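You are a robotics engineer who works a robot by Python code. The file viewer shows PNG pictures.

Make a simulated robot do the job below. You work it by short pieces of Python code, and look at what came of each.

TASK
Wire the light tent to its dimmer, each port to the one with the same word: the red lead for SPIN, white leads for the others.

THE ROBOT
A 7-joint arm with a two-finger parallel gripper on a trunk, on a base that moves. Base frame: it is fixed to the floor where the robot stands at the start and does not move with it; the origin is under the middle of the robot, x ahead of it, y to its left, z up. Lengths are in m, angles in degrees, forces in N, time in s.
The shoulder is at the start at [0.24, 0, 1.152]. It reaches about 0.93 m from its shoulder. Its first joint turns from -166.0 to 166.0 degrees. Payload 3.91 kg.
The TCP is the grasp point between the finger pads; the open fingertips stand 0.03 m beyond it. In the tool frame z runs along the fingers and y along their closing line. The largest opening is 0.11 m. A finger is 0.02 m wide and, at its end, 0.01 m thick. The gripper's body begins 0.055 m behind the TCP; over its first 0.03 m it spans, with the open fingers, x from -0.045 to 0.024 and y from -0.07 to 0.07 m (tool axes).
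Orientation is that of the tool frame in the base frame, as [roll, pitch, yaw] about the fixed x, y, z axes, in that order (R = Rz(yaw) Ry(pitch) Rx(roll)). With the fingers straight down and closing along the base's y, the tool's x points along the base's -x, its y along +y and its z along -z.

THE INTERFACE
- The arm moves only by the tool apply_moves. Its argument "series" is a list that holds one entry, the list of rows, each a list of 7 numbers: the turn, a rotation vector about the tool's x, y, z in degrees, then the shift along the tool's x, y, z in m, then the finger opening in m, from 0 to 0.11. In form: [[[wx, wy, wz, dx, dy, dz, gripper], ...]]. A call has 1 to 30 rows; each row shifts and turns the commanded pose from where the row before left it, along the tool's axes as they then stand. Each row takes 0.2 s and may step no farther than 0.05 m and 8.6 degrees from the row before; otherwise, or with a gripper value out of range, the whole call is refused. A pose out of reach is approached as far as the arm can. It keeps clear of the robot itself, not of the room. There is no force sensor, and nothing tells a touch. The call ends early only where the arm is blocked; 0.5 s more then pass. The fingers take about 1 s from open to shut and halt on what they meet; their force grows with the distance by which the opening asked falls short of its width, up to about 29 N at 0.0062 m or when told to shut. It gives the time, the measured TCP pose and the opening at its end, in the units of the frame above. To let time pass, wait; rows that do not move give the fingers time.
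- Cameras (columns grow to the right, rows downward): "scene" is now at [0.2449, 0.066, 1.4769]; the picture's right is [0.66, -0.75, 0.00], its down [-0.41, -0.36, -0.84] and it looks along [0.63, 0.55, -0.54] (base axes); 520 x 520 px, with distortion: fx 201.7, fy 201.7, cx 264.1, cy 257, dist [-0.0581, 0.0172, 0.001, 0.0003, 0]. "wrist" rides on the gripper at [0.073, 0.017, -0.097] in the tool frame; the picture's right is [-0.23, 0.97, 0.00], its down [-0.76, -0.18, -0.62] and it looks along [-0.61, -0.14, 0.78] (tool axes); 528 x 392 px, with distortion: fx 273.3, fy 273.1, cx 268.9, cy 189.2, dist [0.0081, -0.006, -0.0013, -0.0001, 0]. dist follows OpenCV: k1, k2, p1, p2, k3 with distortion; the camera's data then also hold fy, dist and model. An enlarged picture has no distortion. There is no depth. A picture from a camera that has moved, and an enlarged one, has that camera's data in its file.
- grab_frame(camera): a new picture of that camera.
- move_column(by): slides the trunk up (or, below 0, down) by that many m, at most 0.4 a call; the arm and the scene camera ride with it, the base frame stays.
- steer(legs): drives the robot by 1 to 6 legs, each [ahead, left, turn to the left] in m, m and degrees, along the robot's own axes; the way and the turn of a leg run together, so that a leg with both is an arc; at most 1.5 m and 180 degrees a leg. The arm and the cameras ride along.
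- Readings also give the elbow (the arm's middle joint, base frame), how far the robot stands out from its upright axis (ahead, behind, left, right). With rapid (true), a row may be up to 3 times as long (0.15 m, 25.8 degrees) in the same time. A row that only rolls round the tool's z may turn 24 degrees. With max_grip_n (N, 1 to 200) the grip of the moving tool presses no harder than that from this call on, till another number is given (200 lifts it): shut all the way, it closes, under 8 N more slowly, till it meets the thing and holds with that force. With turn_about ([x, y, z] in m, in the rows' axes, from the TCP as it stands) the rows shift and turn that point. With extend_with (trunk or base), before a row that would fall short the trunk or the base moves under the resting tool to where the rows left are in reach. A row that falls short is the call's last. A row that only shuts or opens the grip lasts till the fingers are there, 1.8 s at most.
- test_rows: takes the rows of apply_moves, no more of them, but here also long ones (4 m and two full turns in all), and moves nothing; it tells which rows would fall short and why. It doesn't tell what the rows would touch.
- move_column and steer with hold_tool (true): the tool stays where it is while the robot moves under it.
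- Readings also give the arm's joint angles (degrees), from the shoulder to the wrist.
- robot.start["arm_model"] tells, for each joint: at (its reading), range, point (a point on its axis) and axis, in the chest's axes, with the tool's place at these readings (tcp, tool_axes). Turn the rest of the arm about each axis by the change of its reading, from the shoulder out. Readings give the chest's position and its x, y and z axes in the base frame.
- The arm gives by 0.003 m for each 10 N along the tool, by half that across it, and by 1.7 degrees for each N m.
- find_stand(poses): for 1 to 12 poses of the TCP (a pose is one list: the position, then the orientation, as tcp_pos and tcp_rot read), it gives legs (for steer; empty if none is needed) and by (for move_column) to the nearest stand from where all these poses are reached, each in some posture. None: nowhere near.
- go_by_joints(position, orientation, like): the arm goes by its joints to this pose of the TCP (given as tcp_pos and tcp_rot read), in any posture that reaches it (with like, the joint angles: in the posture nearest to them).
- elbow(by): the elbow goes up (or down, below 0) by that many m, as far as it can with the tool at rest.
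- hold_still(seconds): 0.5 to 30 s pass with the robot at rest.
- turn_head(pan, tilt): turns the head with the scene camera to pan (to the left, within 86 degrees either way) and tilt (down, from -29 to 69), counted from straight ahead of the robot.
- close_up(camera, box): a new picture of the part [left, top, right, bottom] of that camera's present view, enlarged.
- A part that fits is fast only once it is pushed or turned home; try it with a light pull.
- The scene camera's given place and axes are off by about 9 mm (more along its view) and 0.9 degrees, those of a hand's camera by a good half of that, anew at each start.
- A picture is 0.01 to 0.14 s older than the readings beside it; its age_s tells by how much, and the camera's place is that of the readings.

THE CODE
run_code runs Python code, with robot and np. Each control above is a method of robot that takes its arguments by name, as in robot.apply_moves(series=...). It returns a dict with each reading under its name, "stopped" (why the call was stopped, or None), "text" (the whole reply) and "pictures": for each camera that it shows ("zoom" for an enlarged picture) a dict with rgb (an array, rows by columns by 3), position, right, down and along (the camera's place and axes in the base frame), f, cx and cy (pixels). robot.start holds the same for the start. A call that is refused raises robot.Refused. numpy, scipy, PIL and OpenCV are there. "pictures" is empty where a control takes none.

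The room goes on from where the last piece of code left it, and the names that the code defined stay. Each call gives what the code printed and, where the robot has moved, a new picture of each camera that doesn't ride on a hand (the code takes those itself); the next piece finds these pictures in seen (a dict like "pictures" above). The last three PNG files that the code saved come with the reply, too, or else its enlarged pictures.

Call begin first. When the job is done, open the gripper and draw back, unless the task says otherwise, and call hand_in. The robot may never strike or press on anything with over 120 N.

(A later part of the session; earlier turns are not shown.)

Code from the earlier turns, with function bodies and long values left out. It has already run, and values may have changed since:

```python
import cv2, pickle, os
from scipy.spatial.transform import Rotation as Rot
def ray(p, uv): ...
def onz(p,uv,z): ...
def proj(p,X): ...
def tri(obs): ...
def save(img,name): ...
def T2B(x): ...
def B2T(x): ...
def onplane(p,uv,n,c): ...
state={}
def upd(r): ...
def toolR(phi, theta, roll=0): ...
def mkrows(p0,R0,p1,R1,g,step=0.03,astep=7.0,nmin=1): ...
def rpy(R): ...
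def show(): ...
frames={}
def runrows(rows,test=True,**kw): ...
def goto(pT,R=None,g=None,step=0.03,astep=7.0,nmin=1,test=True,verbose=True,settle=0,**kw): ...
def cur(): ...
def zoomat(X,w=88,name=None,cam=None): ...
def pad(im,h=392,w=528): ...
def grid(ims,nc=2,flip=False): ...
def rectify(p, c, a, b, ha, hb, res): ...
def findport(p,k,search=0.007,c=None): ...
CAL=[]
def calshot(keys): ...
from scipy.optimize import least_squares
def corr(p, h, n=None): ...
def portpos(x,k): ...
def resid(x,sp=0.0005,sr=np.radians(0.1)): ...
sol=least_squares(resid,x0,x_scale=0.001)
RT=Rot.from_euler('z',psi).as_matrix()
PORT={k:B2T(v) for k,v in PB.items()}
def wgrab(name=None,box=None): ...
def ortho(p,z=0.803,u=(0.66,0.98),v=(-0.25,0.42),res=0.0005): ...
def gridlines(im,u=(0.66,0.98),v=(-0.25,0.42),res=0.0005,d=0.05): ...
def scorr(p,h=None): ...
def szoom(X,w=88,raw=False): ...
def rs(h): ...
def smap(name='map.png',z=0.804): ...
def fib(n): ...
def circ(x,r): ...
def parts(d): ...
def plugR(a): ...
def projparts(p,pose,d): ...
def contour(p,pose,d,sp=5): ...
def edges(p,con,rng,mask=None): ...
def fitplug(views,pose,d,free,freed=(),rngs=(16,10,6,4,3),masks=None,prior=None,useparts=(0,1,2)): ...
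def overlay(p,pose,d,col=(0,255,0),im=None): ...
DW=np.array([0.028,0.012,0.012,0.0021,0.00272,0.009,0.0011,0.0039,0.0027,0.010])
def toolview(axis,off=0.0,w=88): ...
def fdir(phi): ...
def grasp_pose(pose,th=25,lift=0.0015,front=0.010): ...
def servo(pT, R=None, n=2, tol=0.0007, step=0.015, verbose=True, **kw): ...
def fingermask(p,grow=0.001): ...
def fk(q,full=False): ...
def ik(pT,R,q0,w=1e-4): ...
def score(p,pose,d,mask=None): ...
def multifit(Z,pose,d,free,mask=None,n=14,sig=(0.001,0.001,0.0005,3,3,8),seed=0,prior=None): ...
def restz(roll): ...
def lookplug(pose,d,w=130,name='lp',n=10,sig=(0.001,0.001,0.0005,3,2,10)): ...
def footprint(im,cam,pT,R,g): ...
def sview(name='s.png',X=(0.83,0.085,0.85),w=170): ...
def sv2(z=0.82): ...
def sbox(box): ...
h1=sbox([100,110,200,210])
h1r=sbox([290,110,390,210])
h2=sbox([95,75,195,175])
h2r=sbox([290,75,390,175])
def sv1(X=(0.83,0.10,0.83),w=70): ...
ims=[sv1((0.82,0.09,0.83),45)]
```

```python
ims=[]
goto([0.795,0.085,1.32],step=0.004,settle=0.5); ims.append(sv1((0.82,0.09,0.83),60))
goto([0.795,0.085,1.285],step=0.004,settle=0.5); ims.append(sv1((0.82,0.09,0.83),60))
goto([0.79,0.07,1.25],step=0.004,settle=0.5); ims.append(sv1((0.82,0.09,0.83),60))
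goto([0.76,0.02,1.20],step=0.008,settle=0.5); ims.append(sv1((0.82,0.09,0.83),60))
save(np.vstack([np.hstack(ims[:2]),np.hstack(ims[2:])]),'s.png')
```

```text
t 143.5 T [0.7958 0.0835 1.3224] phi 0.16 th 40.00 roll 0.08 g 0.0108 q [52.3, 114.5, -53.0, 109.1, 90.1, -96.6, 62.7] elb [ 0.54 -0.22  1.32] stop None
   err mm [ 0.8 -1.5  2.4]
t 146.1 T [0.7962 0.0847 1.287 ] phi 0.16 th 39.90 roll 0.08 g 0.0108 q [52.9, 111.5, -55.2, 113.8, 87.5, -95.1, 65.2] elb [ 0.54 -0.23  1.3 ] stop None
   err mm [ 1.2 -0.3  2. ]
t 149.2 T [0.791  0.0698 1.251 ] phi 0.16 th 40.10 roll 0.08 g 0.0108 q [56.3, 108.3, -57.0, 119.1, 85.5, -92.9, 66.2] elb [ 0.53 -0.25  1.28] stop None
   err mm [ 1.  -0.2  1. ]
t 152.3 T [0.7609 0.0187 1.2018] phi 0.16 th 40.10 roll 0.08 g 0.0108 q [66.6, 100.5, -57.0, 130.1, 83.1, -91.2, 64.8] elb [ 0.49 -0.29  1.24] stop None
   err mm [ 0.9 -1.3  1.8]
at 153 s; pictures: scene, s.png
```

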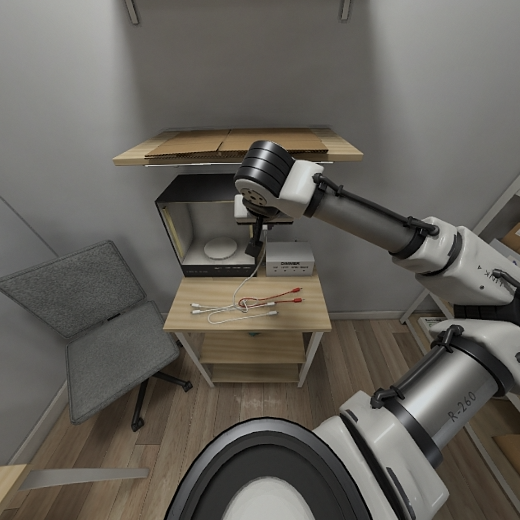

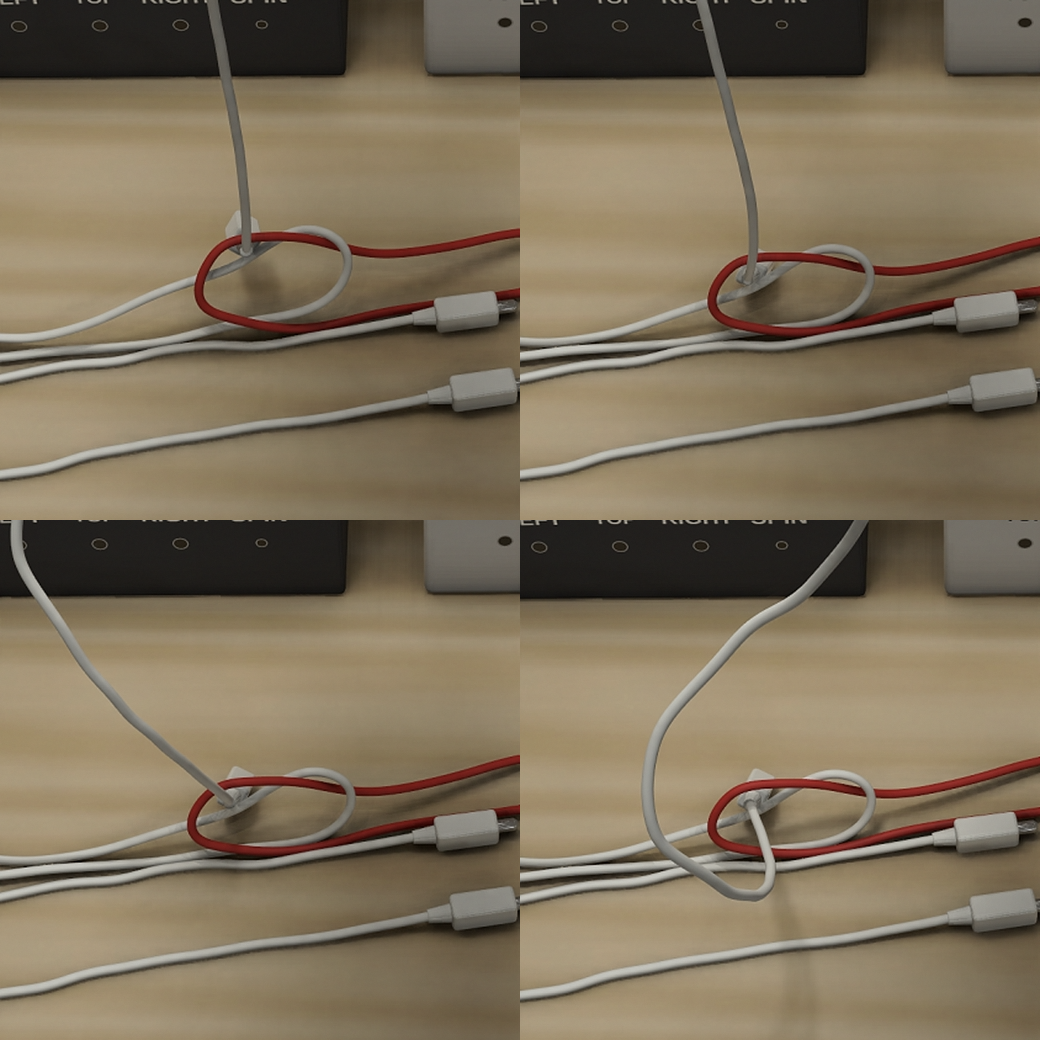

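```python
ims=[]
goto([0.75,-0.12,1.14],toolR(-45,30),step=0.012,settle=0.5); ims.append(sv2())
goto([0.745,-0.20,1.02],toolR(-80,20),step=0.012,settle=0.5); ims.append(sv2())
save(np.vstack(ims),'s.png')
```

```text
t 156.7 T [ 0.7507 -0.1215  1.1412] phi -44.75 th 29.90 roll -0.26 g 0.0108 q [76.6, 105.5, -69.6, 124.7, 84.3, -100.0, 92.4] elb [ 0.44 -0.31  1.26] stop None
   err mm [ 0.7 -1.5  1.2]
t 160.6 T [ 0.7472 -0.1996  1.019 ] phi -79.77 th 20.00 roll -0.19 g 0.0108 q [78.5, 99.7, -87.0, 116.4, 82.3, -97.7, 116.7] elb [ 0.43 -0.32  1.22] stop None
   err mm [ 2.2  0.4 -1. ]
at 161 s; pictures: scene, s.png
```

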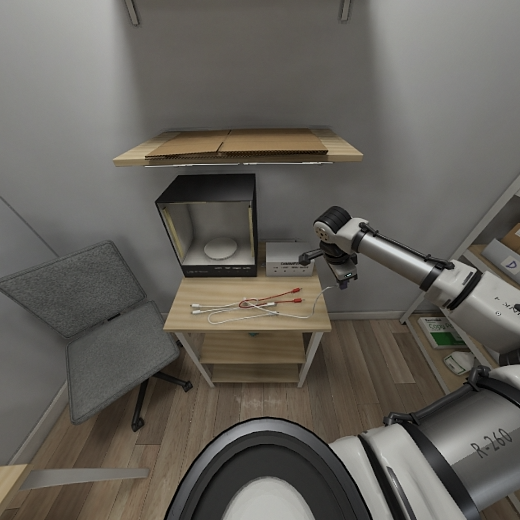

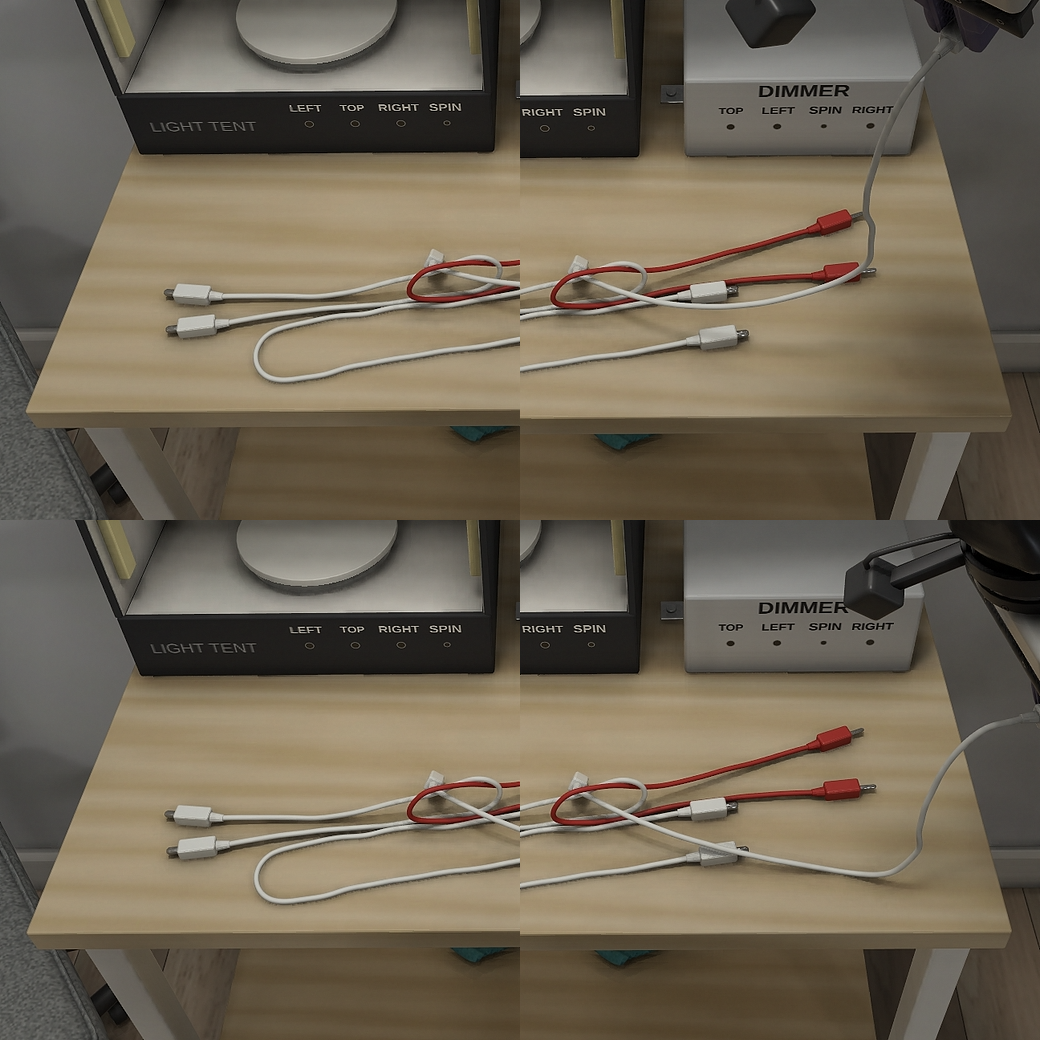

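```python
ims=[]
goto([0.76,-0.19,0.92],toolR(-70,20),step=0.008,settle=0.5); ims.append(szoom([0.78,-0.05,0.82],110)['rgb'])
goto([0.775,-0.165,0.86],toolR(-60,20),step=0.008,settle=0.5); ims.append(szoom([0.78,-0.05,0.82],110)['rgb'])
save(np.hstack(ims),'s.png')
```

```text
t 164.1 T [ 0.7616 -0.1901  0.9209] phi -69.83 th 20.10 roll -0.09 g 0.0108 q [76.8, 93.0, -97.9, 117.0, 70.2, -88.7, 111.3] elb [ 0.44 -0.32  1.16] stop None
   err mm [ 1.6 -0.1  0.9]
t 166.8 T [ 0.7741 -0.1639  0.8587] phi -59.94 th 20.00 roll -0.38 g 0.0108 q [73.0, 87.1, -105.1, 115.0, 61.3, -83.1, 106.3] elb [ 0.46 -0.32  1.13] stop None
   err mm [-0.9  1.1 -1.3]
at 167 s; pictures: scene, s.png
```

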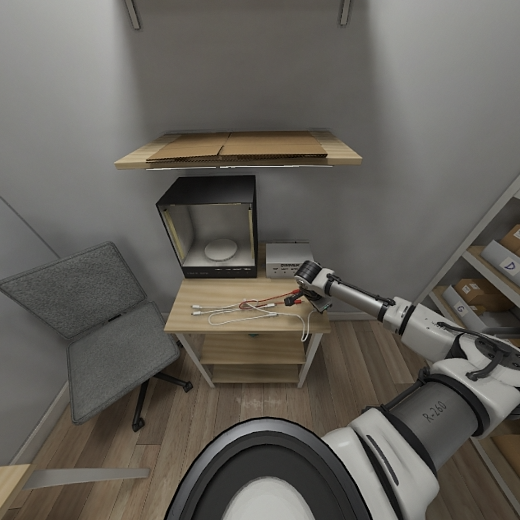

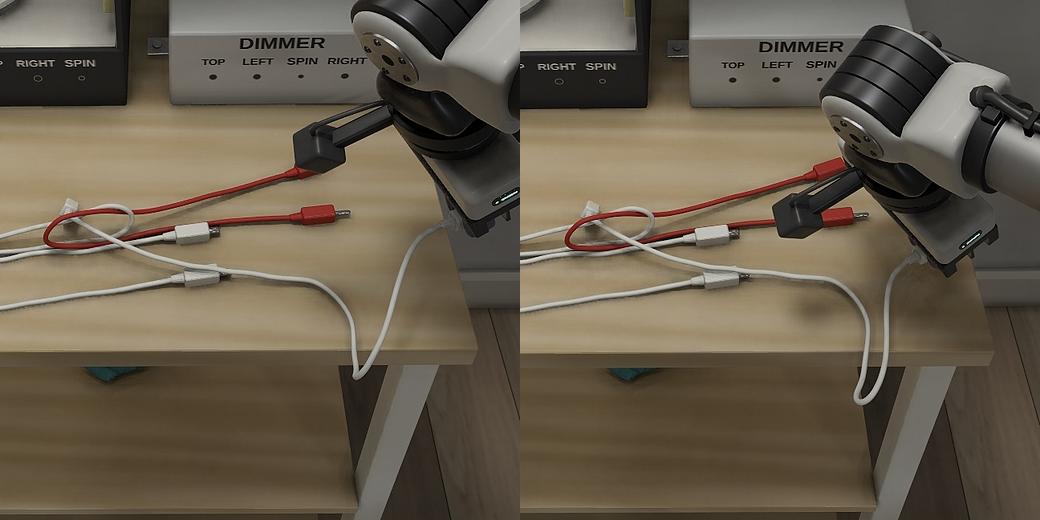

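```python
goto([0.81,-0.16,0.885],toolR(-25,20),step=0.008)
goto([0.87,-0.142,0.872],toolR(0,20),step=0.008,settle=0.5)
def inhand_guess(th=20,lift=0.0035,front=0.012):
    # plug pose in the tool frame, from the grasp geometry
    p,R=grasp_pose([0,0,0,0],th,lift,front); Rt=RT.T@R
    return Rt.T@(np.array([0,0,0.806])-p), Rt.T
def hand2pose(h,cam=None):
    tp=state['p'] if cam is None else cam['tp']; tR=state['R'] if cam is None else cam['tR']
    Rt=RT.T@tR; e=Rot.from_matrix(Rt@h[1]).as_euler('ZYX',degrees=True)
    return np.r_[B2T(tp)+Rt@h[0],e[0],-e[1],e[2]]
def pose2hand(pose,cam):
    Rt=RT.T@cam['tR']; return Rt.T@(pose[:3]-B2T(cam['tp'])), Rt.T@plugR(pose[3:6])
h=inhand_guess(); ps=hand2pose(h); print(h[0],ps)
Z=zoomat(ps[:3],w=88,name='ih')
im=overlay(Z,ps,DW)
big=lambda im,k=2: cv2.resize(np.ascontiguousarray(im[::-1,::-1]),None,fx=k,fy=k,interpolation=cv2.INTER_CUBIC)
save(big(im),'z.png')
save(grid([wgrab()['rgb']],1,flip=True),'w.png')
save(szoom([0.80,-0.05,0.82],110)['rgb'],'s.png')
```

```text
t 168.4 T [ 0.8109 -0.1606  0.8874] phi -24.80 th 19.80 roll -0.28 g 0.0108 q [75.0, 89.8, -102.4, 113.1, 66.0, -70.7, 68.3] elb [ 0.45 -0.32  1.15] stop None
   err mm [ 0.9 -0.6  2.4]
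t 170.9 T [ 0.8711 -0.142   0.8727] phi -0.27 th 19.70 roll 0.09 g 0.0108 q [68.7, 87.1, -101.6, 101.2, 72.9, -63.0, 37.4] elb [ 0.49 -0.3   1.14] stop None
   err mm [1.1 0.  0.7]
[0.0028 0.     0.03  ] [ 0.8786 -0.142   0.8435 -0.2658 -0.3     0.0941]
at 171 s; pictures: scene, z.png, w.png, s.png
```

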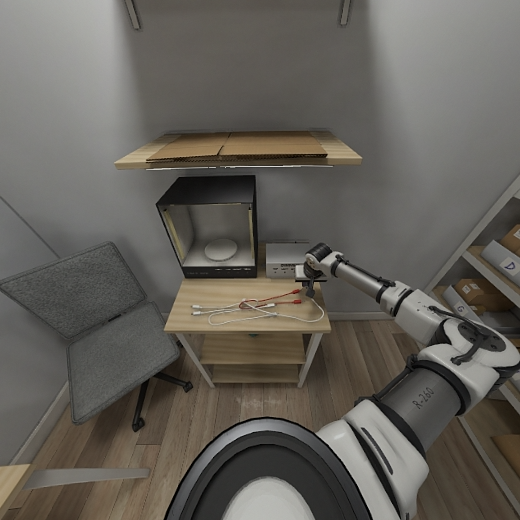

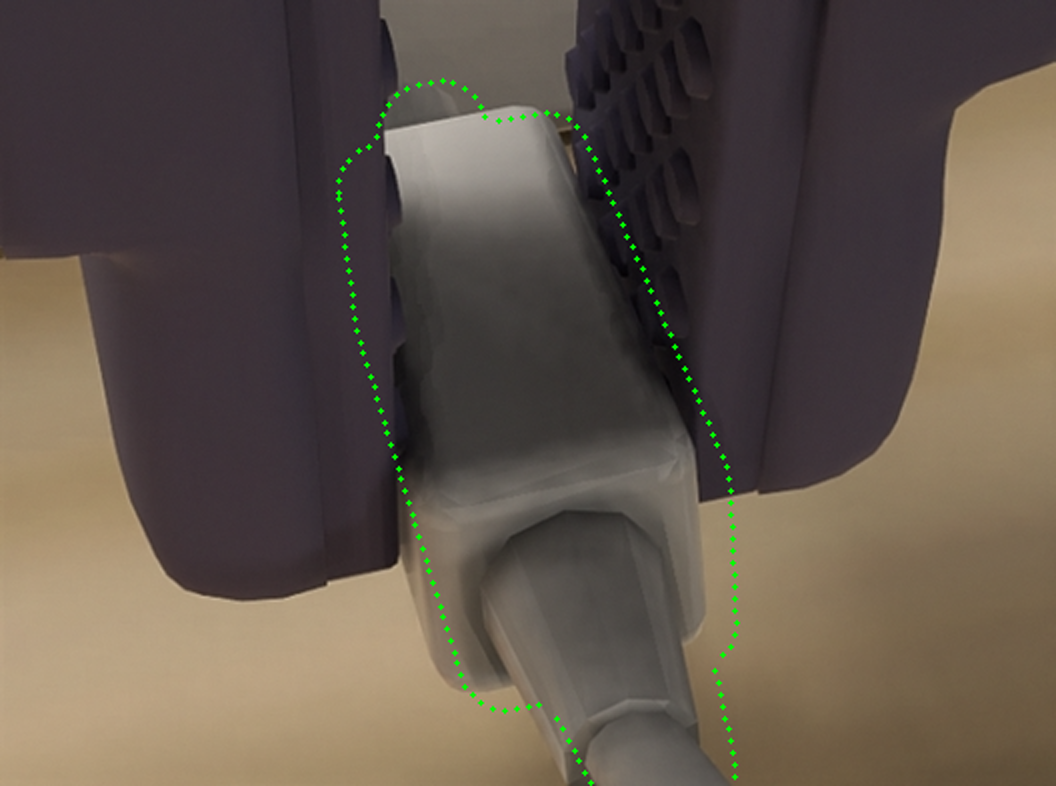

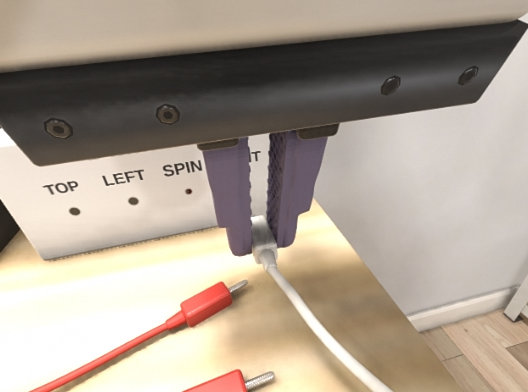

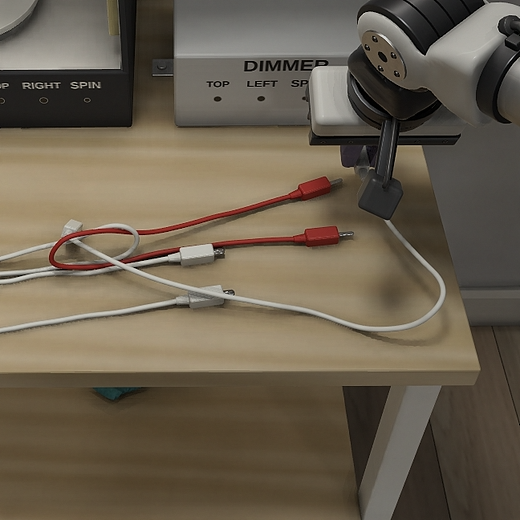

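```python
xs=sol.x
RES=0.0002
PAN={'d':dict(c=np.array([0.95505,-0.082,0.853]),hv=0.095,hz=0.035),'t':dict(c=np.array([0.9554,0.1575,0.848]),hv=0.095,hz=0.025)}
def prect(p,k):
    P=PAN[k]; return rectify(p,P['c'],[0,-1,0],[0,0,-1],P['hv'],P['hz'],RES)[0]
out=[]
for k,shots in (('d',(0,3,4)),('t',(10,8,6))):
    for i in shots:
        seen_=[]; acc=None
        for kk,Z,uv in CAL[i]:
            if kk[0]!=k or any(Z is s for s in seen_): continue
            seen_.append(Z); im=prect(corr(Z,xs[:6],xs[16+6*i:22+6*i]),k)
            if acc is None: acc=im.copy()
            else:
                e=cv2.erode((im.sum(2)>0).astype(np.uint8),np.ones((7,7)))>0; e[:,:475]=False if (k=='d') else e[:,:475]
                if k=='t': e[:,475:]=False
                acc[e]=im[e]
        out.append(acc); PAN[k].setdefault('cands',[]).append(acc)
save(np.vstack(out),'ref.png')
```

```text
at 171 s; pictures: ref.png
```

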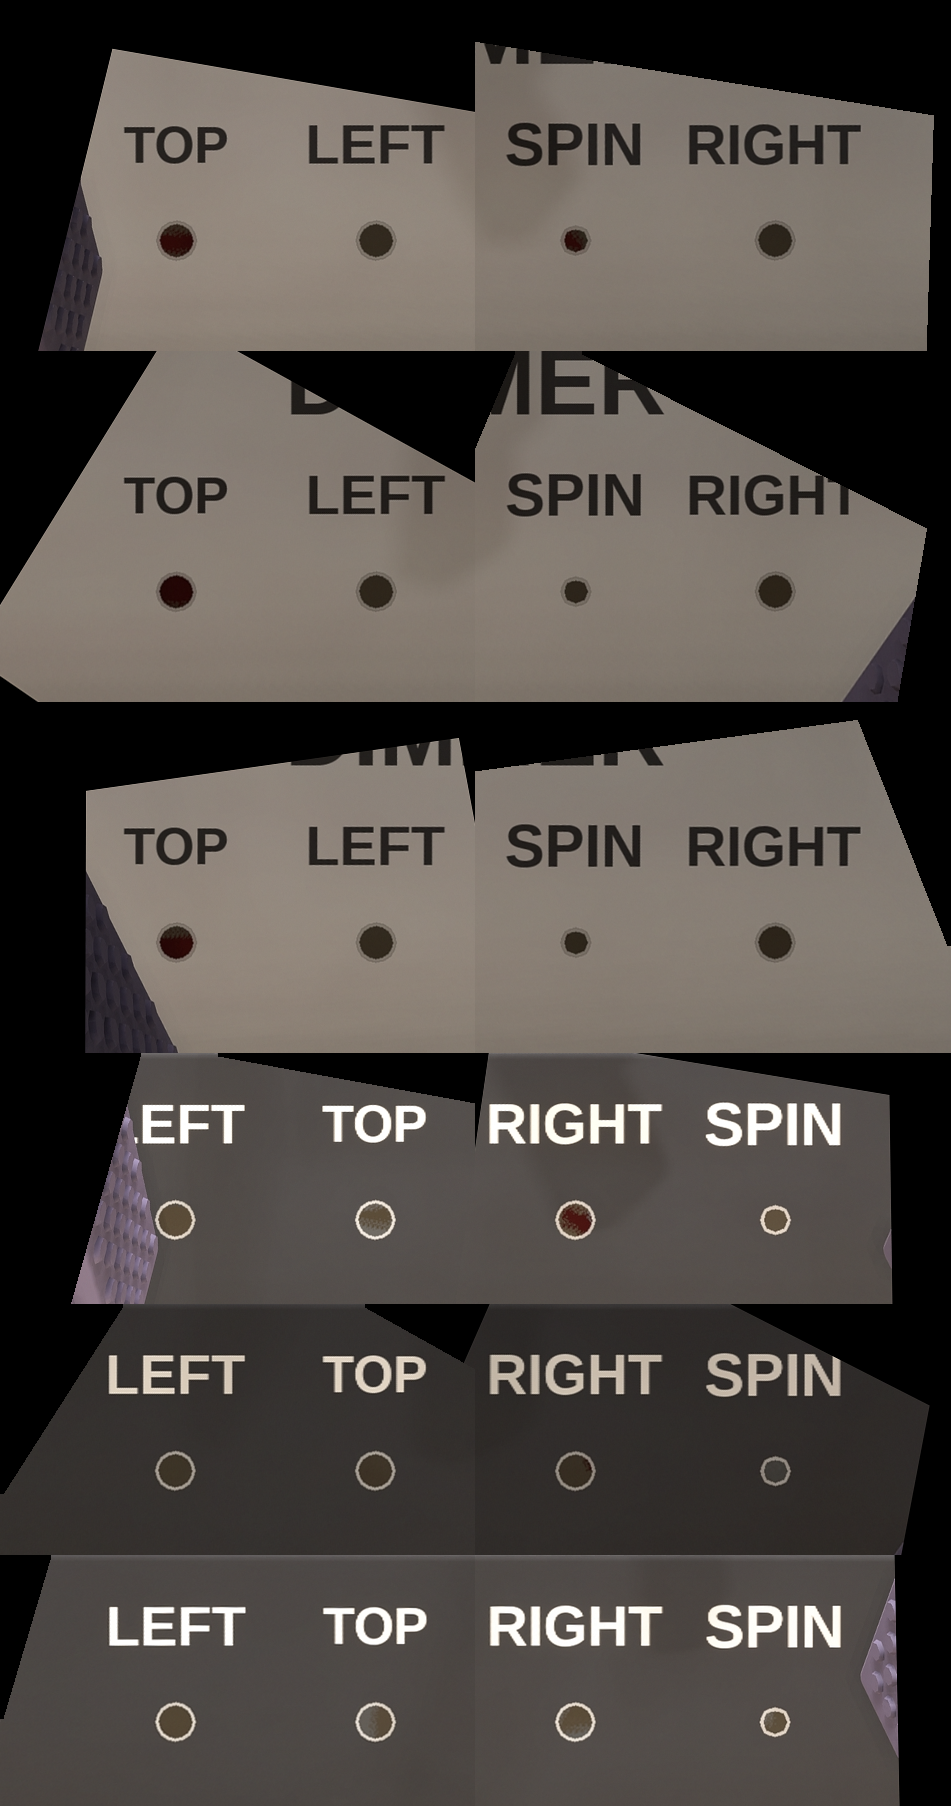

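```python
PAN['d']['ref']=PAN['d']['cands'][0].astype(np.float32).mean(2); PAN['t']['ref']=PAN['t']['cands'][2].astype(np.float32).mean(2)
PAN['d']['pat']=[(x_,240,26,26) for x_ in(176,376,576,775)]+[(x_,144,26,28) for x_ in(145,205,330,375,420,530,575,620,710,755,800,840)]
PAN['t']['pat']=[(x_,167,26,26) for x_ in(175,375,575,775)]+[(x_,72,26,28) for x_ in(130,175,220,345,405,510,555,600,640,728,775,820)]
def ncorr(p,n):
    q=dict(p); nR=Rot.from_rotvec(n[:3]).as_matrix()
    q['position']=p['tp']+nR@(p['position']-p['tp'])+n[3:]
    for k in('right','down','along'): q[k]=nR@p[k]
    q['tp']=p['tp']+n[3:]; q['tR']=nR@p['tR']; return q
def pmatch(Z,k,srch=20,thr=0.88):
    P=PAN[k]; im=prect(Z,k); g=im.astype(np.float32).mean(2); out=[]
    for x_,y_,a,b in P['pat']:
        t=P['ref'][y_-b:y_+b+1,x_-a:x_+a+1]
        if y_-b-srch<0: continue
        w=g[y_-b-srch:y_+b+srch+1,x_-a-srch:x_+a+srch+1]
        if (w[srch:-srch,srch:-srch]==0).mean()>0.01: continue
        m=cv2.matchTemplate(w,t,cv2.TM_CCOEFF_NORMED); _,mx,_,(xx,yy)=cv2.minMaxLoc(m)
        if mx<thr or not(0<xx<m.shape[1]-1 and 0<yy<m.shape[0]-1): continue
        dx=0.5*(m[yy,xx-1]-m[yy,xx+1])/(m[yy,xx-1]-2*m[yy,xx]+m[yy,xx+1]); dy=0.5*(m[yy-1,xx]-m[yy+1,xx])/(m[yy-1,xx]-2*m[yy,xx]+m[yy+1,xx])
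        f=lambda x,y: P['c']+np.array([0,P['hv']-x*RES,P['hz']-y*RES])
        out.append((Z,f(x_,y_),proj(Z,T2B(f(x_+xx+dx-srch,y_+yy+dy-srch)))))
    return out
def localize(k,verbose=True):
    W=wgrab(); P=PAN[k]; M=[]; Zs=[]
    for dv in(0.045,-0.045):
        c=P['c']+[0,dv,0]; c[2]=0.85
        uv=proj(W,T2B(c))
        if not(-40<uv[0]<568): continue
        Z=zoomat(c,w=200,cam=W); Zs.append(Z); M+=pmatch(Z,k)
    def f(n): return np.r_[np.concatenate([proj(ncorr(Z,n),T2B(X))-uv for Z,X,uv in M])/0.3,n[:3]/np.radians(0.1),n[3:]/0.001]
    if len(M)<2: print('few matches',len(M)); return np.zeros(6),W
    s=least_squares(f,np.zeros(6),x_scale=0.001,loss='soft_l1')
    if verbose: print('   loc n=%d med res %.2f px  rot'%(len(M),0.3*np.median(np.abs(s.fun[:-6]))),np.degrees(s.x[:3]).round(2),'shift mm',(B2T(s.x[3:])*1000).round(2))
    return s.x,ncorr(W,s.x)
n,Wc=localize('d'); n,Wc=localize('d')
def purple(Z,grow=7):
    im=cv2.GaussianBlur(Z['rgb'].astype(np.float32),(0,0),1.5)+1
    m=((im[...,2]/im[...,1]>1.08)&(im[...,0]/im[...,1]<1.6)).astype(np.uint8)
    m=cv2.morphologyEx(m,cv2.MORPH_OPEN,np.ones((5,5))); m=cv2.morphologyEx(m,cv2.MORPH_CLOSE,np.ones((9,9)))
    return cv2.dilate(m,np.ones((grow,grow)))
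def showfit(Z,ps,d,m):
    im=overlay(Z,ps,d); cs,_=cv2.findContours(m,cv2.RETR_EXTERNAL,cv2.CHAIN_APPROX_SIMPLE); cv2.drawContours(im,cs,-1,(0,255,255),1); return im
Z=zoomat(ps[:3]-[0.003,0,0],w=110,name='ih'); m=purple(Z)
ps0=hand2pose(h,Z)
res=multifit(Z,ps0,DW,(0,1,2,3,4,5),m,n=12,sig=(0.001,0.001,0.001,2,2,2),prior=[0.002,0.002,0.002,2,3,2])
for r_ in res[:4]: print(r_)
print(ps0)
save(big(showfit(Z,res[0][3],DW,m)),'z.png')
```

```text
loc n=17 med res 0.09 px  rot [-0.08 -0.17 -0.04] shift mm [0.88 0.39 0.19]
   loc n=17 med res 0.08 px  rot [-0.08 -0.17 -0.04] shift mm [0.87 0.4  0.19]
(np.float32(0.07598805), np.float64(0.25694346313051386), 68, array([ 0.8801, -0.141 ,  0.8433, -0.1461, -1.252 ,  0.5314]))
(np.float32(0.075941354), np.float64(0.24404250956771242), 67, array([ 0.8802, -0.141 ,  0.8433, -0.1514, -1.2205,  0.4594]))
(np.float32(0.075840026), np.float64(0.25600124226705434), 67, array([ 0.8802, -0.141 ,  0.8433, -0.1466, -1.197 ,  0.594 ]))
(np.float32(0.07521409), np.float64(0.2177021312921905), 67, array([ 0.8801, -0.141 ,  0.8434, -0.1856, -1.3389,  0.3954]))
[ 0.8786 -0.142   0.8435 -0.2658 -0.3     0.0941]
at 171 s; pictures: z.png
```

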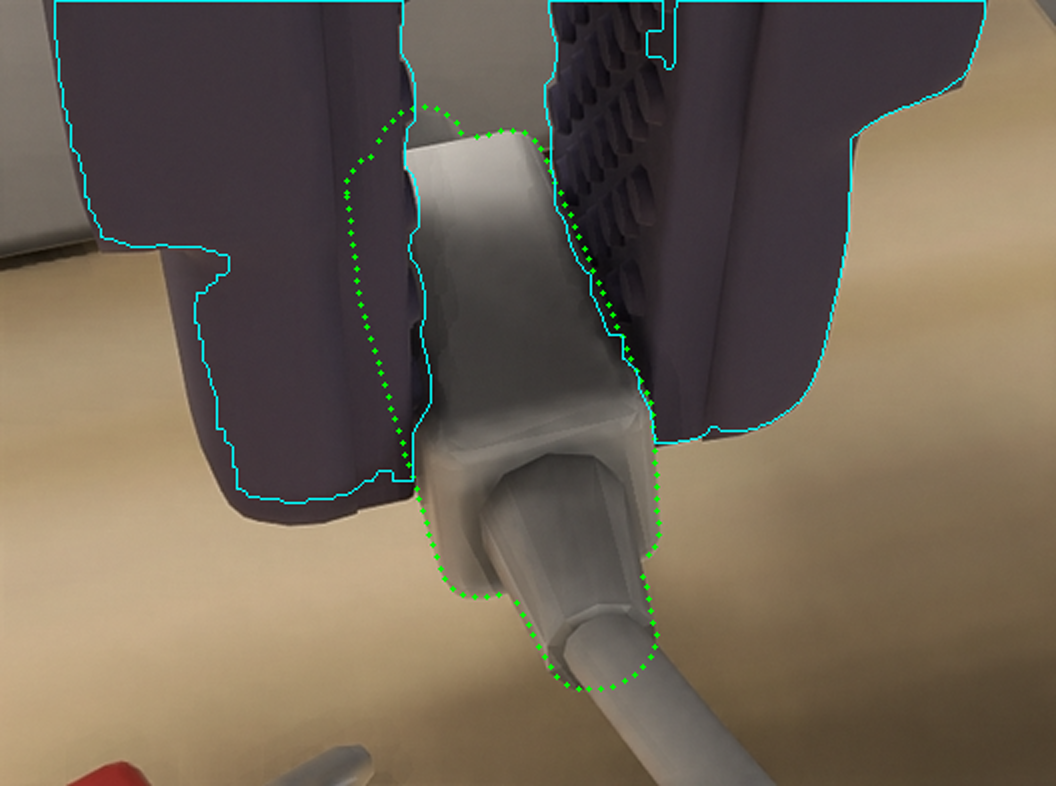

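```python
H=pose2hand(res[0][3],Z); print(H[0])
def tipof(pose,d): return pose[:3]+plugR(pose[3:6])[:,0]*(d[0]/2+d[5])
def tiperr(port,d,verbose=True):
    n,Wc=localize(port[0],verbose=verbose); ps=hand2pose(H,Wc); e=tipof(ps,d)-PORT[port]
    print('   tip-port mm',(e*1000).round(2),'yaw %.2f pitch %.2f'%(ps[3],ps[4]),'| read-cmd',(B2T(state['p']-state['cp'])*1000).round(1),'g',state['g'])
    return e,ps
def align(port,d,gap=0.004,n=5,tol=0.0003):
    for i in range(n):
        e,ps=tiperr(port,d,False); e=e+[gap,0,0]
        ang=np.array([0,ps[4],-ps[3]])   # rotation vector (deg) that levels the axis, table frame
        if np.abs(e[1:]).max()<tol and abs(e[0])<0.001 and np.abs(ang).max()<0.6: return True
        R=state['cR']; p=cur()-e*(1 if np.linalg.norm(e)>0.002 else 0.85)
        if np.abs(ang).max()>=0.5:
            dR=Rot.from_rotvec(np.radians(ang)).as_matrix(); arm=tipof(ps,d)-B2T(state['p'])
            R=RT@dR@RT.T@R; p=p-(dR@arm-arm)
        if not goto(p,R,step=0.008,settle=0.5,verbose=False): return False
    tiperr(port,d,False); return False
def portpic(port,d,w=110):
    ps=hand2pose(H); Z=zoomat(ps[:3]+[0.012,0,0],w=w); n,_=localize(port[0],False); Zc=ncorr(Z,n)
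    im=np.ascontiguousarray(Z['rgb']).copy(); r_=0.00325 if 'SPIN' not in port else 0.00225
    for q in proj(Zc,T2B(PORT[port]+circ(0,r_))): cv2.circle(im,(int(round(q[0])),int(round(q[1]))),1,(255,255,0),-1)
    return im
print(align('dRIGHT',DW,gap=0.012,n=2,tol=0.001))
print(align('dRIGHT',DW,gap=0.004))
save(big(portpic('dRIGHT',DW)),'z.png'); save(grid([wgrab()['rgb']],1,flip=True),'w.png')
```

```text
[0.0014 0.001  0.0307]
   tip-port mm [-51.05   1.25   3.1 ] yaw -0.19 pitch -1.11 | read-cmd [1.1 0.  0.7] g 0.0108
   tip-port mm [-12.67   1.2    0.59] yaw 0.35 pitch 0.38 | read-cmd [1.1 0.7 1. ] g 0.0108
   tip-port mm [-12.89  -2.3   -2.08] yaw 0.28 pitch 0.27 | read-cmd [-0.6 -1.1  0.1] g 0.0108
False
   tip-port mm [-12.89  -2.3   -2.08] yaw 0.28 pitch 0.27 | read-cmd [-0.6 -1.1  0.1] g 0.0108
   tip-port mm [-5.2   1.26  1.43] yaw 0.37 pitch 0.25 | read-cmd [-0.  -0.3  1.6] g 0.0108
   tip-port mm [-1.76 -0.89  1.48] yaw 0.28 pitch 0.37 | read-cmd [ 1.  -1.9  1.7] g 0.0108
   tip-port mm [-2.16  1.47 -0.49] yaw 0.34 pitch 0.35 | read-cmd [ 1.5 -0.   0.5] g 0.0108
   tip-port mm [-6.32  0.36 -0.96] yaw 0.34 pitch 0.38 | read-cmd [0.7 0.5 0.9] g 0.0108
   tip-port mm [-5.45 -0.48 -0.09] yaw 0.29 pitch 0.33 | read-cmd [-0.5 -0.1  0. ] g 0.0108
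False
at 179 s; pictures: scene, z.png, w.png
```

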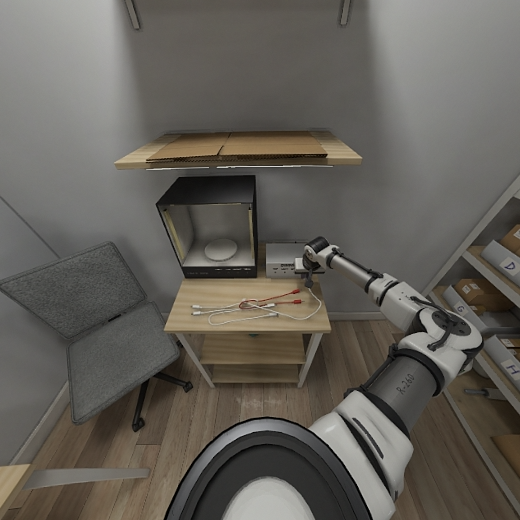

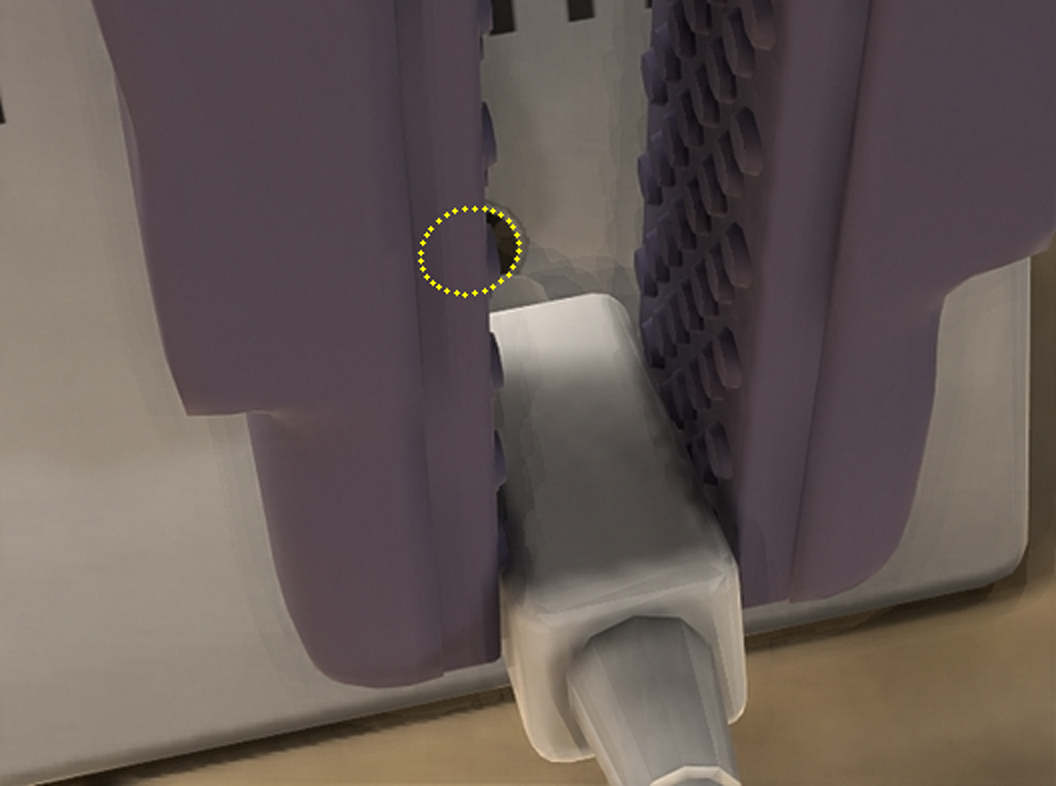

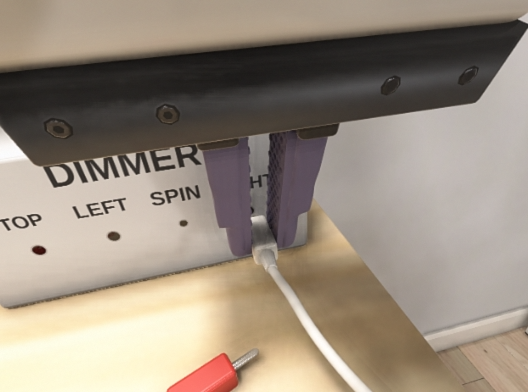

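```python
def tipnow(port,d):
    n,Wc=localize(port[0],verbose=False); ps=hand2pose(H,Wc); return (tipof(ps,d)-PORT[port])*1000
def nudge(dmm,settle=0.5,nmin=1):
    return goto(cur()+np.array(dmm)/1000,settle=settle,verbose=False,test=False,nmin=nmin)
nudge([-4,0,0]); e0=tipnow('dRIGHT',DW); c0=cur()*1000; r0=B2T(state['p'])*1000
for dmm in [[0,0,0]]*2+[[0,0.3,0]]*6+[[0,-0.3,0]]*6+[[0,0,0.3]]*5+[[0,0,-0.3]]*5+[[0.5,0,0]]*5:
    nudge(dmm); e=tipnow('dRIGHT',DW)
    print((cur()*1000-c0).round(1),'vis',(e-e0).round(2),'read',(B2T(state['p'])*1000-r0).round(1),state['q'],state['r']['chest position'])
```

```text
[0. 0. 0.] vis [ 0.06  0.11 -0.1 ] read [0.  0.1 0. ] [63.7, 84.9, -100.0, 92.2, 73.2, -62.0, 32.7] [0.2097, 0.0845, 1.1626]
[0. 0. 0.] vis [0.03 0.11 0.01] read [0.  0.1 0. ] [63.7, 84.9, -100.0, 92.2, 73.2, -62.0, 32.7] [0.2097, 0.0845, 1.1626]
[0.  0.3 0. ] vis [ 0.05  0.11 -0.01] read [0.  0.1 0. ] [63.7, 84.9, -100.0, 92.2, 73.2, -62.0, 32.7] [0.2097, 0.0845, 1.1626]
[0.  0.6 0. ] vis [0.78 0.94 1.1 ] read [1.3 0.3 0.4] [63.6, 84.9, -99.9, 92.3, 73.2, -62.1, 32.8] [0.2097, 0.0845, 1.1626]
[0.  0.9 0. ] vis [0.77 0.91 1.06] read [1.3 0.3 0.4] [63.6, 84.9, -99.9, 92.3, 73.2, -62.1, 32.8] [0.2097, 0.0845, 1.1626]
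[0.  1.2 0. ] vis [-0.21  3.75  1.84] read [-0.1  2.8  0.6] [63.5, 84.9, -99.9, 92.3, 73.1, -62.2, 33.0] [0.2097, 0.0845, 1.1626]
[0.  1.5 0. ] vis [-0.1   3.59  1.83] read [0.  2.7 0.6] [63.5, 84.9, -99.9, 92.3, 73.1, -62.2, 33.0] [0.2097, 0.0845, 1.1626]
[0.  1.8 0. ] vis [-0.09  3.58  1.83] read [0.  2.7 0.6] [63.5, 84.9, -99.9, 92.3, 73.1, -62.2, 33.0] [0.2097, 0.0845, 1.1626]
[0.  1.5 0. ] vis [2.19 2.87 1.22] read [0.9 1.6 1.4] [63.6, 85.0, -99.8, 92.3, 73.2, -62.2, 32.8] [0.2097, 0.0845, 1.1626]
[0.  1.2 0. ] vis [2.28 2.98 1.21] read [0.9 1.7 1.4] [63.6, 85.0, -99.8, 92.3, 73.2, -62.2, 32.8] [0.2097, 0.0845, 1.1626]
[0.  0.9 0. ] vis [1.16 0.2  1.02] read [1.1 0.4 0.5] [63.6, 84.9, -99.9, 92.3, 73.1, -62.2, 32.8] [0.2097, 0.0845, 1.1626]
[0.  0.6 0. ] vis [1.18 0.21 1.05] read [1.1 0.4 0.5] [63.6, 84.9, -99.9, 92.3, 73.1, -62.2, 32.8] [0.2097, 0.0845, 1.1626]
[0.  0.3 0. ] vis [1.21 0.32 1.04] read [1.1 0.5 0.5] [63.6, 84.9, -99.9, 92.3, 73.1, -62.2, 32.8] [0.2097, 0.0845, 1.1626]
[ 0. -0.  0.] vis [1.18 0.21 1.04] read [1.1 0.4 0.5] [63.6, 84.9, -99.9, 92.3, 73.1, -62.2, 32.8] [0.2097, 0.0845, 1.1626]
[ 0.  -0.   0.3] vis [-0.11 -0.22  0.31] read [ 0.7 -0.7 -0.4] [63.7, 84.8, -99.9, 92.2, 73.2, -62.1, 32.7] [0.2097, 0.0845, 1.1626]
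[ 0.  -0.   0.6] vis [-0.99  0.74  1.56] read [ 0.6 -0.3  1.7] [63.8, 84.9, -99.8, 92.4, 73.2, -62.2, 32.7] [0.2097, 0.0845, 1.1626]
[ 0.  -0.   0.9] vis [-1.09  0.65  1.53] read [ 0.5 -0.3  1.6] [63.8, 84.9, -99.8, 92.4, 73.2, -62.2, 32.7] [0.2097, 0.0845, 1.1626]
[ 0.  -0.   1.2] vis [ 0.88 -0.03 -0.66] read [ 1.2 -0.1  0.7] [63.7, 84.9, -99.8, 92.2, 73.2, -62.2, 32.6] [0.2097, 0.0845, 1.1626]
[ 0.  -0.   1.5] vis [1.15 2.   3.32] read [1.1 1.3 2.5] [63.6, 84.9, -99.7, 92.3, 73.2, -62.3, 32.8] [0.2097, 0.0845, 1.1626]
[ 0.  -0.   1.2] vis [0.6  1.59 2.01] read [0.3 1.5 0.7] [63.6, 84.8, -99.7, 92.3, 73.1, -62.3, 32.8] [0.2097, 0.0845, 1.1626]
[ 0.  -0.   0.9] vis [0.7  1.58 2.05] read [0.4 1.5 0.7] [63.6, 84.9, -99.7, 92.3, 73.1, -62.3, 32.8] [0.2097, 0.0845, 1.1626]
[ 0.  -0.   0.6] vis [0.6  1.6  2.04] read [0.3 1.5 0.7] [63.6, 84.9, -99.7, 92.3, 73.1, -62.3, 32.8] [0.2097, 0.0845, 1.1626]
[ 0.  -0.   0.3] vis [0.59 1.61 2.06] read [0.3 1.5 0.7] [63.6, 84.9, -99.7, 92.3, 73.1, -62.3, 32.8] [0.2097, 0.0845, 1.1626]
[ 0. -0.  0.] vis [0.74 1.96 0.32] read [ 1.1  1.1 -0.2] [63.6, 84.8, -99.8, 92.2, 73.0, -62.2, 32.8] [0.2097, 0.0845, 1.1626]
[ 0.5 -0.   0. ] vis [0.83 1.93 0.35] read [ 1.1  1.1 -0.1] [63.6, 84.8, -99.8, 92.2, 73.0, -62.2, 32.8] [0.2097, 0.0845, 1.1626]
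[ 1. -0.  0.] vis [0.79 2.04 0.33] read [ 1.1  1.2 -0.1] [63.6, 84.8, -99.8, 92.2, 73.0, -62.2, 32.8] [0.2097, 0.0845, 1.1626]
[ 1.5 -0.   0. ] vis [1.66 1.5  1.2 ] read [2.4 0.4 0.9] [63.4, 84.7, -99.7, 91.9, 73.2, -62.2, 32.5] [0.2097, 0.0845, 1.1626]
[ 2. -0.  0.] vis [1.56 1.42 1.19] read [2.3 0.3 0.9] [63.4, 84.7, -99.7, 91.9, 73.2, -62.2, 32.5] [0.2097, 0.0845, 1.1626]
[ 2.5 -0.   0. ] vis [2.76 0.76 2.51] read [3.3 0.1 1.3] [63.5, 84.8, -99.6, 91.9, 73.2, -62.3, 32.5] [0.2097, 0.0845, 1.1626]
at 206 s; pictures: scene, 606_zoom.png, 610_zoom.png, 611_zoom.png
```

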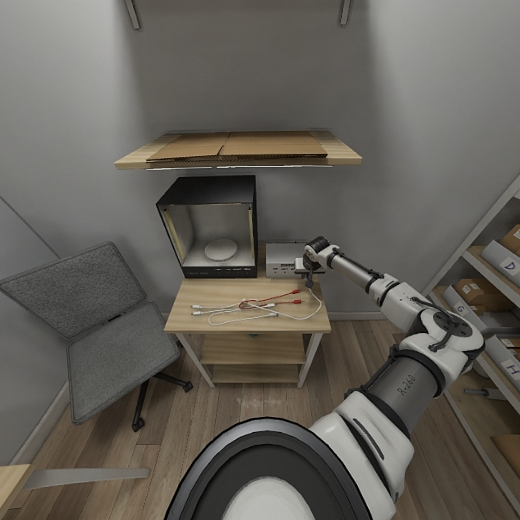

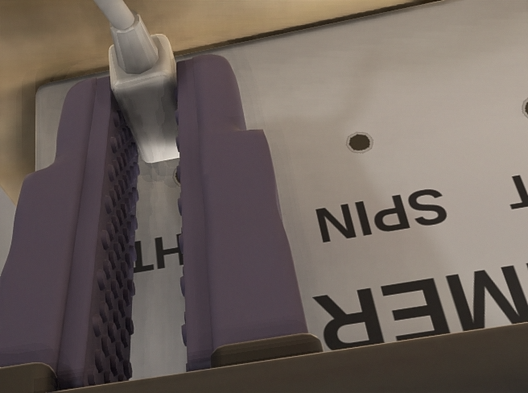

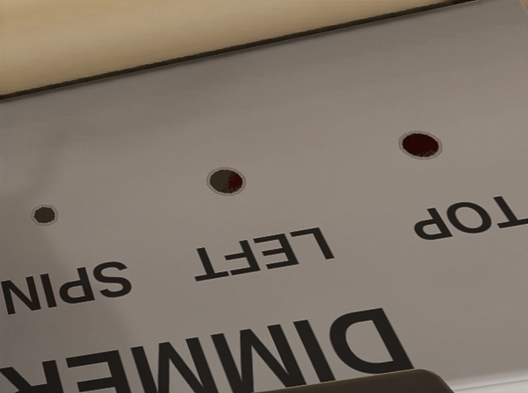

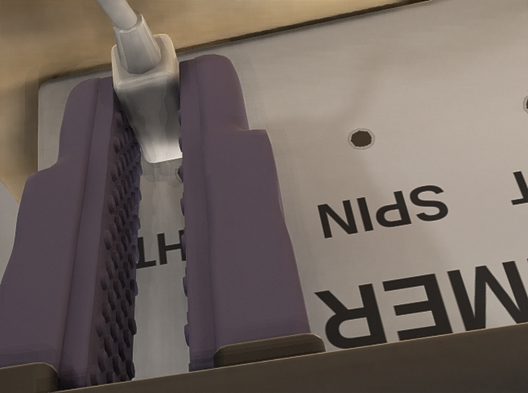

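```python
def camA(p): return np.c_[p['right'],p['down'],p['along']]
L=[]
for sh in CAL:
    Z=sh[0][1]; L.append(np.r_[Z['tR'].T@(Z['position']-Z['tp'])*1000,np.degrees(Rot.from_matrix((Z['tR'].T@camA(Z))@(CAL[0][0][1]['tR'].T@camA(CAL[0][0][1])).T).as_rotvec())])
L=np.array(L); print(L.round(2)); print(L.mean(0),L.std(0))
```

```text
[[ 71.31  19.17 -96.76   0.     0.    -0.  ]
 [ 72.15  18.98 -96.25  -0.02   0.12  -0.17]
 [ 72.76  18.49 -97.25  -0.11   0.09  -0.12]
 [ 73.19  17.59 -97.92  -0.1    0.06   0.03]
 [ 73.    18.14 -96.27  -0.04   0.07   0.03]
 [ 71.37  18.48 -96.28  -0.05   0.19  -0.12]
 [ 72.86  18.08 -94.79  -0.18   0.05  -0.11]
 [ 72.57  18.29 -96.32  -0.15   0.04  -0.16]
 [ 72.01  17.87 -98.01  -0.15   0.21   0.02]
 [ 73.15  17.2  -98.26  -0.14   0.15  -0.11]
 [ 72.95  17.43 -97.06  -0.07   0.09  -0.04]]
[ 72.484   18.1569 -96.8336  -0.0923   0.0959  -0.0675] [0.6467 0.5852 0.9632 0.0571 0.0608 0.0732]
at 206 s; pictures: none, as the robot has not moved
```

```python
def pose2cam(pose,cam):
    A=RT.T@camA(cam); return A.T@(pose[:3]-B2T(cam['position'])), A.T@plugR(pose[3:6])
def cam2pose(h,cam):
    A=RT.T@camA(cam); e=Rot.from_matrix(A@h[1]).as_euler('ZYX',degrees=True)
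    return np.r_[B2T(cam['position'])+A@h[0],e[0],-e[1],e[2]]
HC=pose2cam(res[0][3],frames['ih']); print(HC[0])
def tipnow(port,d,full=False):
    n,Wc=localize(port[0],verbose=False); ps=cam2pose(HC,Wc); e=(tipof(ps,d)-PORT[port])*1000
    return (e,ps) if full else e
e0=tipnow('dRIGHT',DW); c0=cur()*1000; r0=B2T(state['p'])*1000; print(e0)
for dmm in [[0,0,0]]*1+[[0,0.3,0]]*5+[[0,-0.3,0]]*5+[[0,0,0.3]]*5+[[0,0,-0.3]]*5+[[-0.5,0,0]]*5:
    nudge(dmm); e=tipnow('dRIGHT',DW)
    print((cur()*1000-c0).round(1),'vis',(e-e0).round(2),'read',(B2T(state['p'])*1000-r0).round(1))
save(grid([wgrab()['rgb']],1,flip=True),'w.png')
```

```text
[-0.0008 -0.0193  0.1476]
[-5.5156 -1.9389  0.7622]
[0. 0. 0.] vis [ 0.02  0.01 -0.04] read [0. 0. 0.]
[0.  0.3 0. ] vis [ 0.96 -0.   -0.02] read [ 0.8 -0.9  0.2]
[0.  0.6 0. ] vis [0.83 1.03 0.01] read [-0.7  1.8  0. ]
[0.  0.9 0. ] vis [0.83 0.97 0.02] read [-0.7  1.8  0. ]
[0.  1.2 0. ] vis [-0.16  0.92 -0.06] read [-0.8  0.7 -1.1]
[0.  1.5 0. ] vis [ 0.93  0.96 -0.13] read [-1.   0.9  0.2]
[0.  1.2 0. ] vis [ 0.86  0.97 -1.16] read [ 0.1  1.  -2.4]
[0.  0.9 0. ] vis [ 0.89  0.94 -1.13] read [ 0.1  1.  -2.4]
[0.  0.6 0. ] vis [-0.09  0.9  -1.22] read [-1.3  1.8 -1. ]
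[0.  0.3 0. ] vis [-0.06 -0.09 -1.22] read [-0.3  0.2 -1.2]
[ 0. -0.  0.] vis [ 0.28 -0.16 -0.88] read [ 0.2  0.2 -0.9]
[ 0.  -0.   0.3] vis [ 0.43 -0.16  0.08] read [ 0.1  0.1 -0.5]
[ 0.  -0.   0.6] vis [ 0.41 -0.15  0.02] read [ 0.1  0.1 -0.6]
[ 0.  -0.   0.9] vis [ 0.41 -0.15  0.02] read [ 0.1  0.1 -0.6]
[ 0.  -0.   1.2] vis [0.43 0.87 1.  ] read [-1.5  1.5  0.8]
[ 0.  -0.   1.5] vis [0.81 0.15 0.81] read [-1.1  0.8  0.7]
[ 0.  -0.   1.2] vis [0.93 0.12 0.92] read [-1.1  0.8  0.7]
[ 0.  -0.   0.9] vis [ 0.93  0.13 -0.16] read [-0.   0.9 -0.7]
[ 0.  -0.   0.6] vis [ 0.93  0.12 -0.1 ] read [ 0.1  0.9 -0.6]
[ 0.  -0.   0.3] vis [-0.03  0.1  -0.25] read [-1.7  0.6 -0.2]
[ 0. -0.  0.] vis [ 0.74  0.12 -0.12] read [ 0.7 -0.3 -0.4]
[-0.5 -0.   0. ] vis [-0.08  0.06 -0.33] read [-0.7  0.4  0.9]
[-1. -0.  0.] vis [-0.07  0.06  0.69] read [-1.8  1.7  0.3]
[-1.5 -0.   0. ] vis [-1.19  0.01  0.68] read [-1.9  0.6 -0.5]
[-2. -0.  0.] vis [-1.09 -1.01 -0.49] read [-3.  -0.4  0.2]
[-2.5 -0.   0. ] vis [-1.24 -0.92 -0.4 ] read [-2.2 -1.1 -0.5]
at 230 s; pictures: scene, w.png
```

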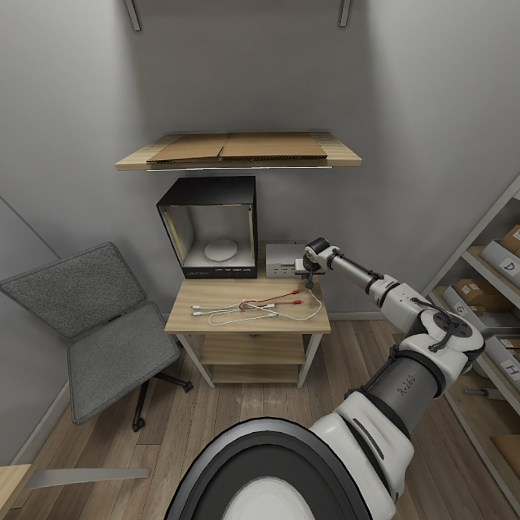

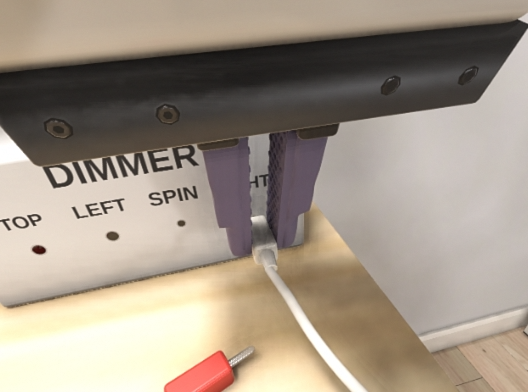

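```python
def approach(port,d,gap=2.0,n=9,tol=0.65):
    offs=[]
    for i in range(n):
        e,ps=tipnow(port,d,True); offs.append(e-cur()*1000); offs=offs[-4:]
        print('   tip-port',e.round(2),'yaw %.2f pitch %.2f'%(ps[3],ps[4]))
        ang=np.array([0,ps[4],-ps[3]])
        if np.abs(ang).max()>0.8:
            dR=Rot.from_rotvec(np.radians(ang)).as_matrix(); arm=tipof(ps,d)-B2T(state['p'])
            tgt=min(e[0],-8)
            goto(cur()-(dR@arm-arm)-(e-[tgt,0,0])/1000,RT@dR@RT.T@state['cR'],step=0.008,settle=0.5,verbose=False); offs=[]; continue
        if np.abs(e[1:]).max()<tol and abs(e[0]+gap)<1.1 and len(offs)>=2: break
        off=np.mean(offs,0); tx=-gap if e[0]>-9 else -6
        want=np.array([tx,0,0])-off
        if np.linalg.norm(want-cur()*1000)<0.5: want=want-0.5*(e-[tx,0,0])
        goto(want/1000,step=0.008,settle=0.5,verbose=False)
        if e[0]<-15: offs=[]
    state['off']=np.mean(offs,0); return e
def push(port,d,steps,maxlag=3.5,dx=1.5):
    for i in range(steps):
        nudge([dx,0,0]); e,ps=tipnow(port,d,True); lag=cur()*1000+state['off']-e
        print('   tip-port',e.round(2),'lag',lag.round(1),'yaw %.2f pitch %.2f'%(ps[3],ps[4]),'g',state['g'])
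        if dx>0 and lag[0]>maxlag: break
    return e,lag
approach('dRIGHT',DW)
i1=portpic('dRIGHT',DW)
push('dRIGHT',DW,4,maxlag=2.5)
i2=portpic('dRIGHT',DW)
save(grid([i1,i2],flip=True),'w.png')
```

```text
tip-port [-6.75 -2.85  0.36] yaw 0.24 pitch 0.47
   tip-port [-2.08  0.79  0.17] yaw 0.32 pitch 0.46
   tip-port [-1.13 -0.23 -0.91] yaw 0.29 pitch 0.48
   tip-port [-2.14 -0.22 -0.96] yaw 0.30 pitch 0.40
   tip-port [-2.11  0.09  0.44] yaw 0.30 pitch 0.47
   tip-port [-2.12  0.18  0.34] lag [1.7 0.  0. ] yaw 0.31 pitch 0.45 g 0.0108
   tip-port [-1.13  1.14  1.37] lag [ 2.2 -0.9 -1. ] yaw 0.30 pitch 0.44 g 0.0108
   tip-port [0.85 1.11 1.28] lag [ 1.7 -0.9 -0.9] yaw 0.28 pitch 0.46 g 0.0108
   tip-port [2.33 0.19 0.18] lag [1.7 0.  0.2] yaw 0.18 pitch 0.20 g 0.0108
at 238 s; pictures: scene, w.png
```

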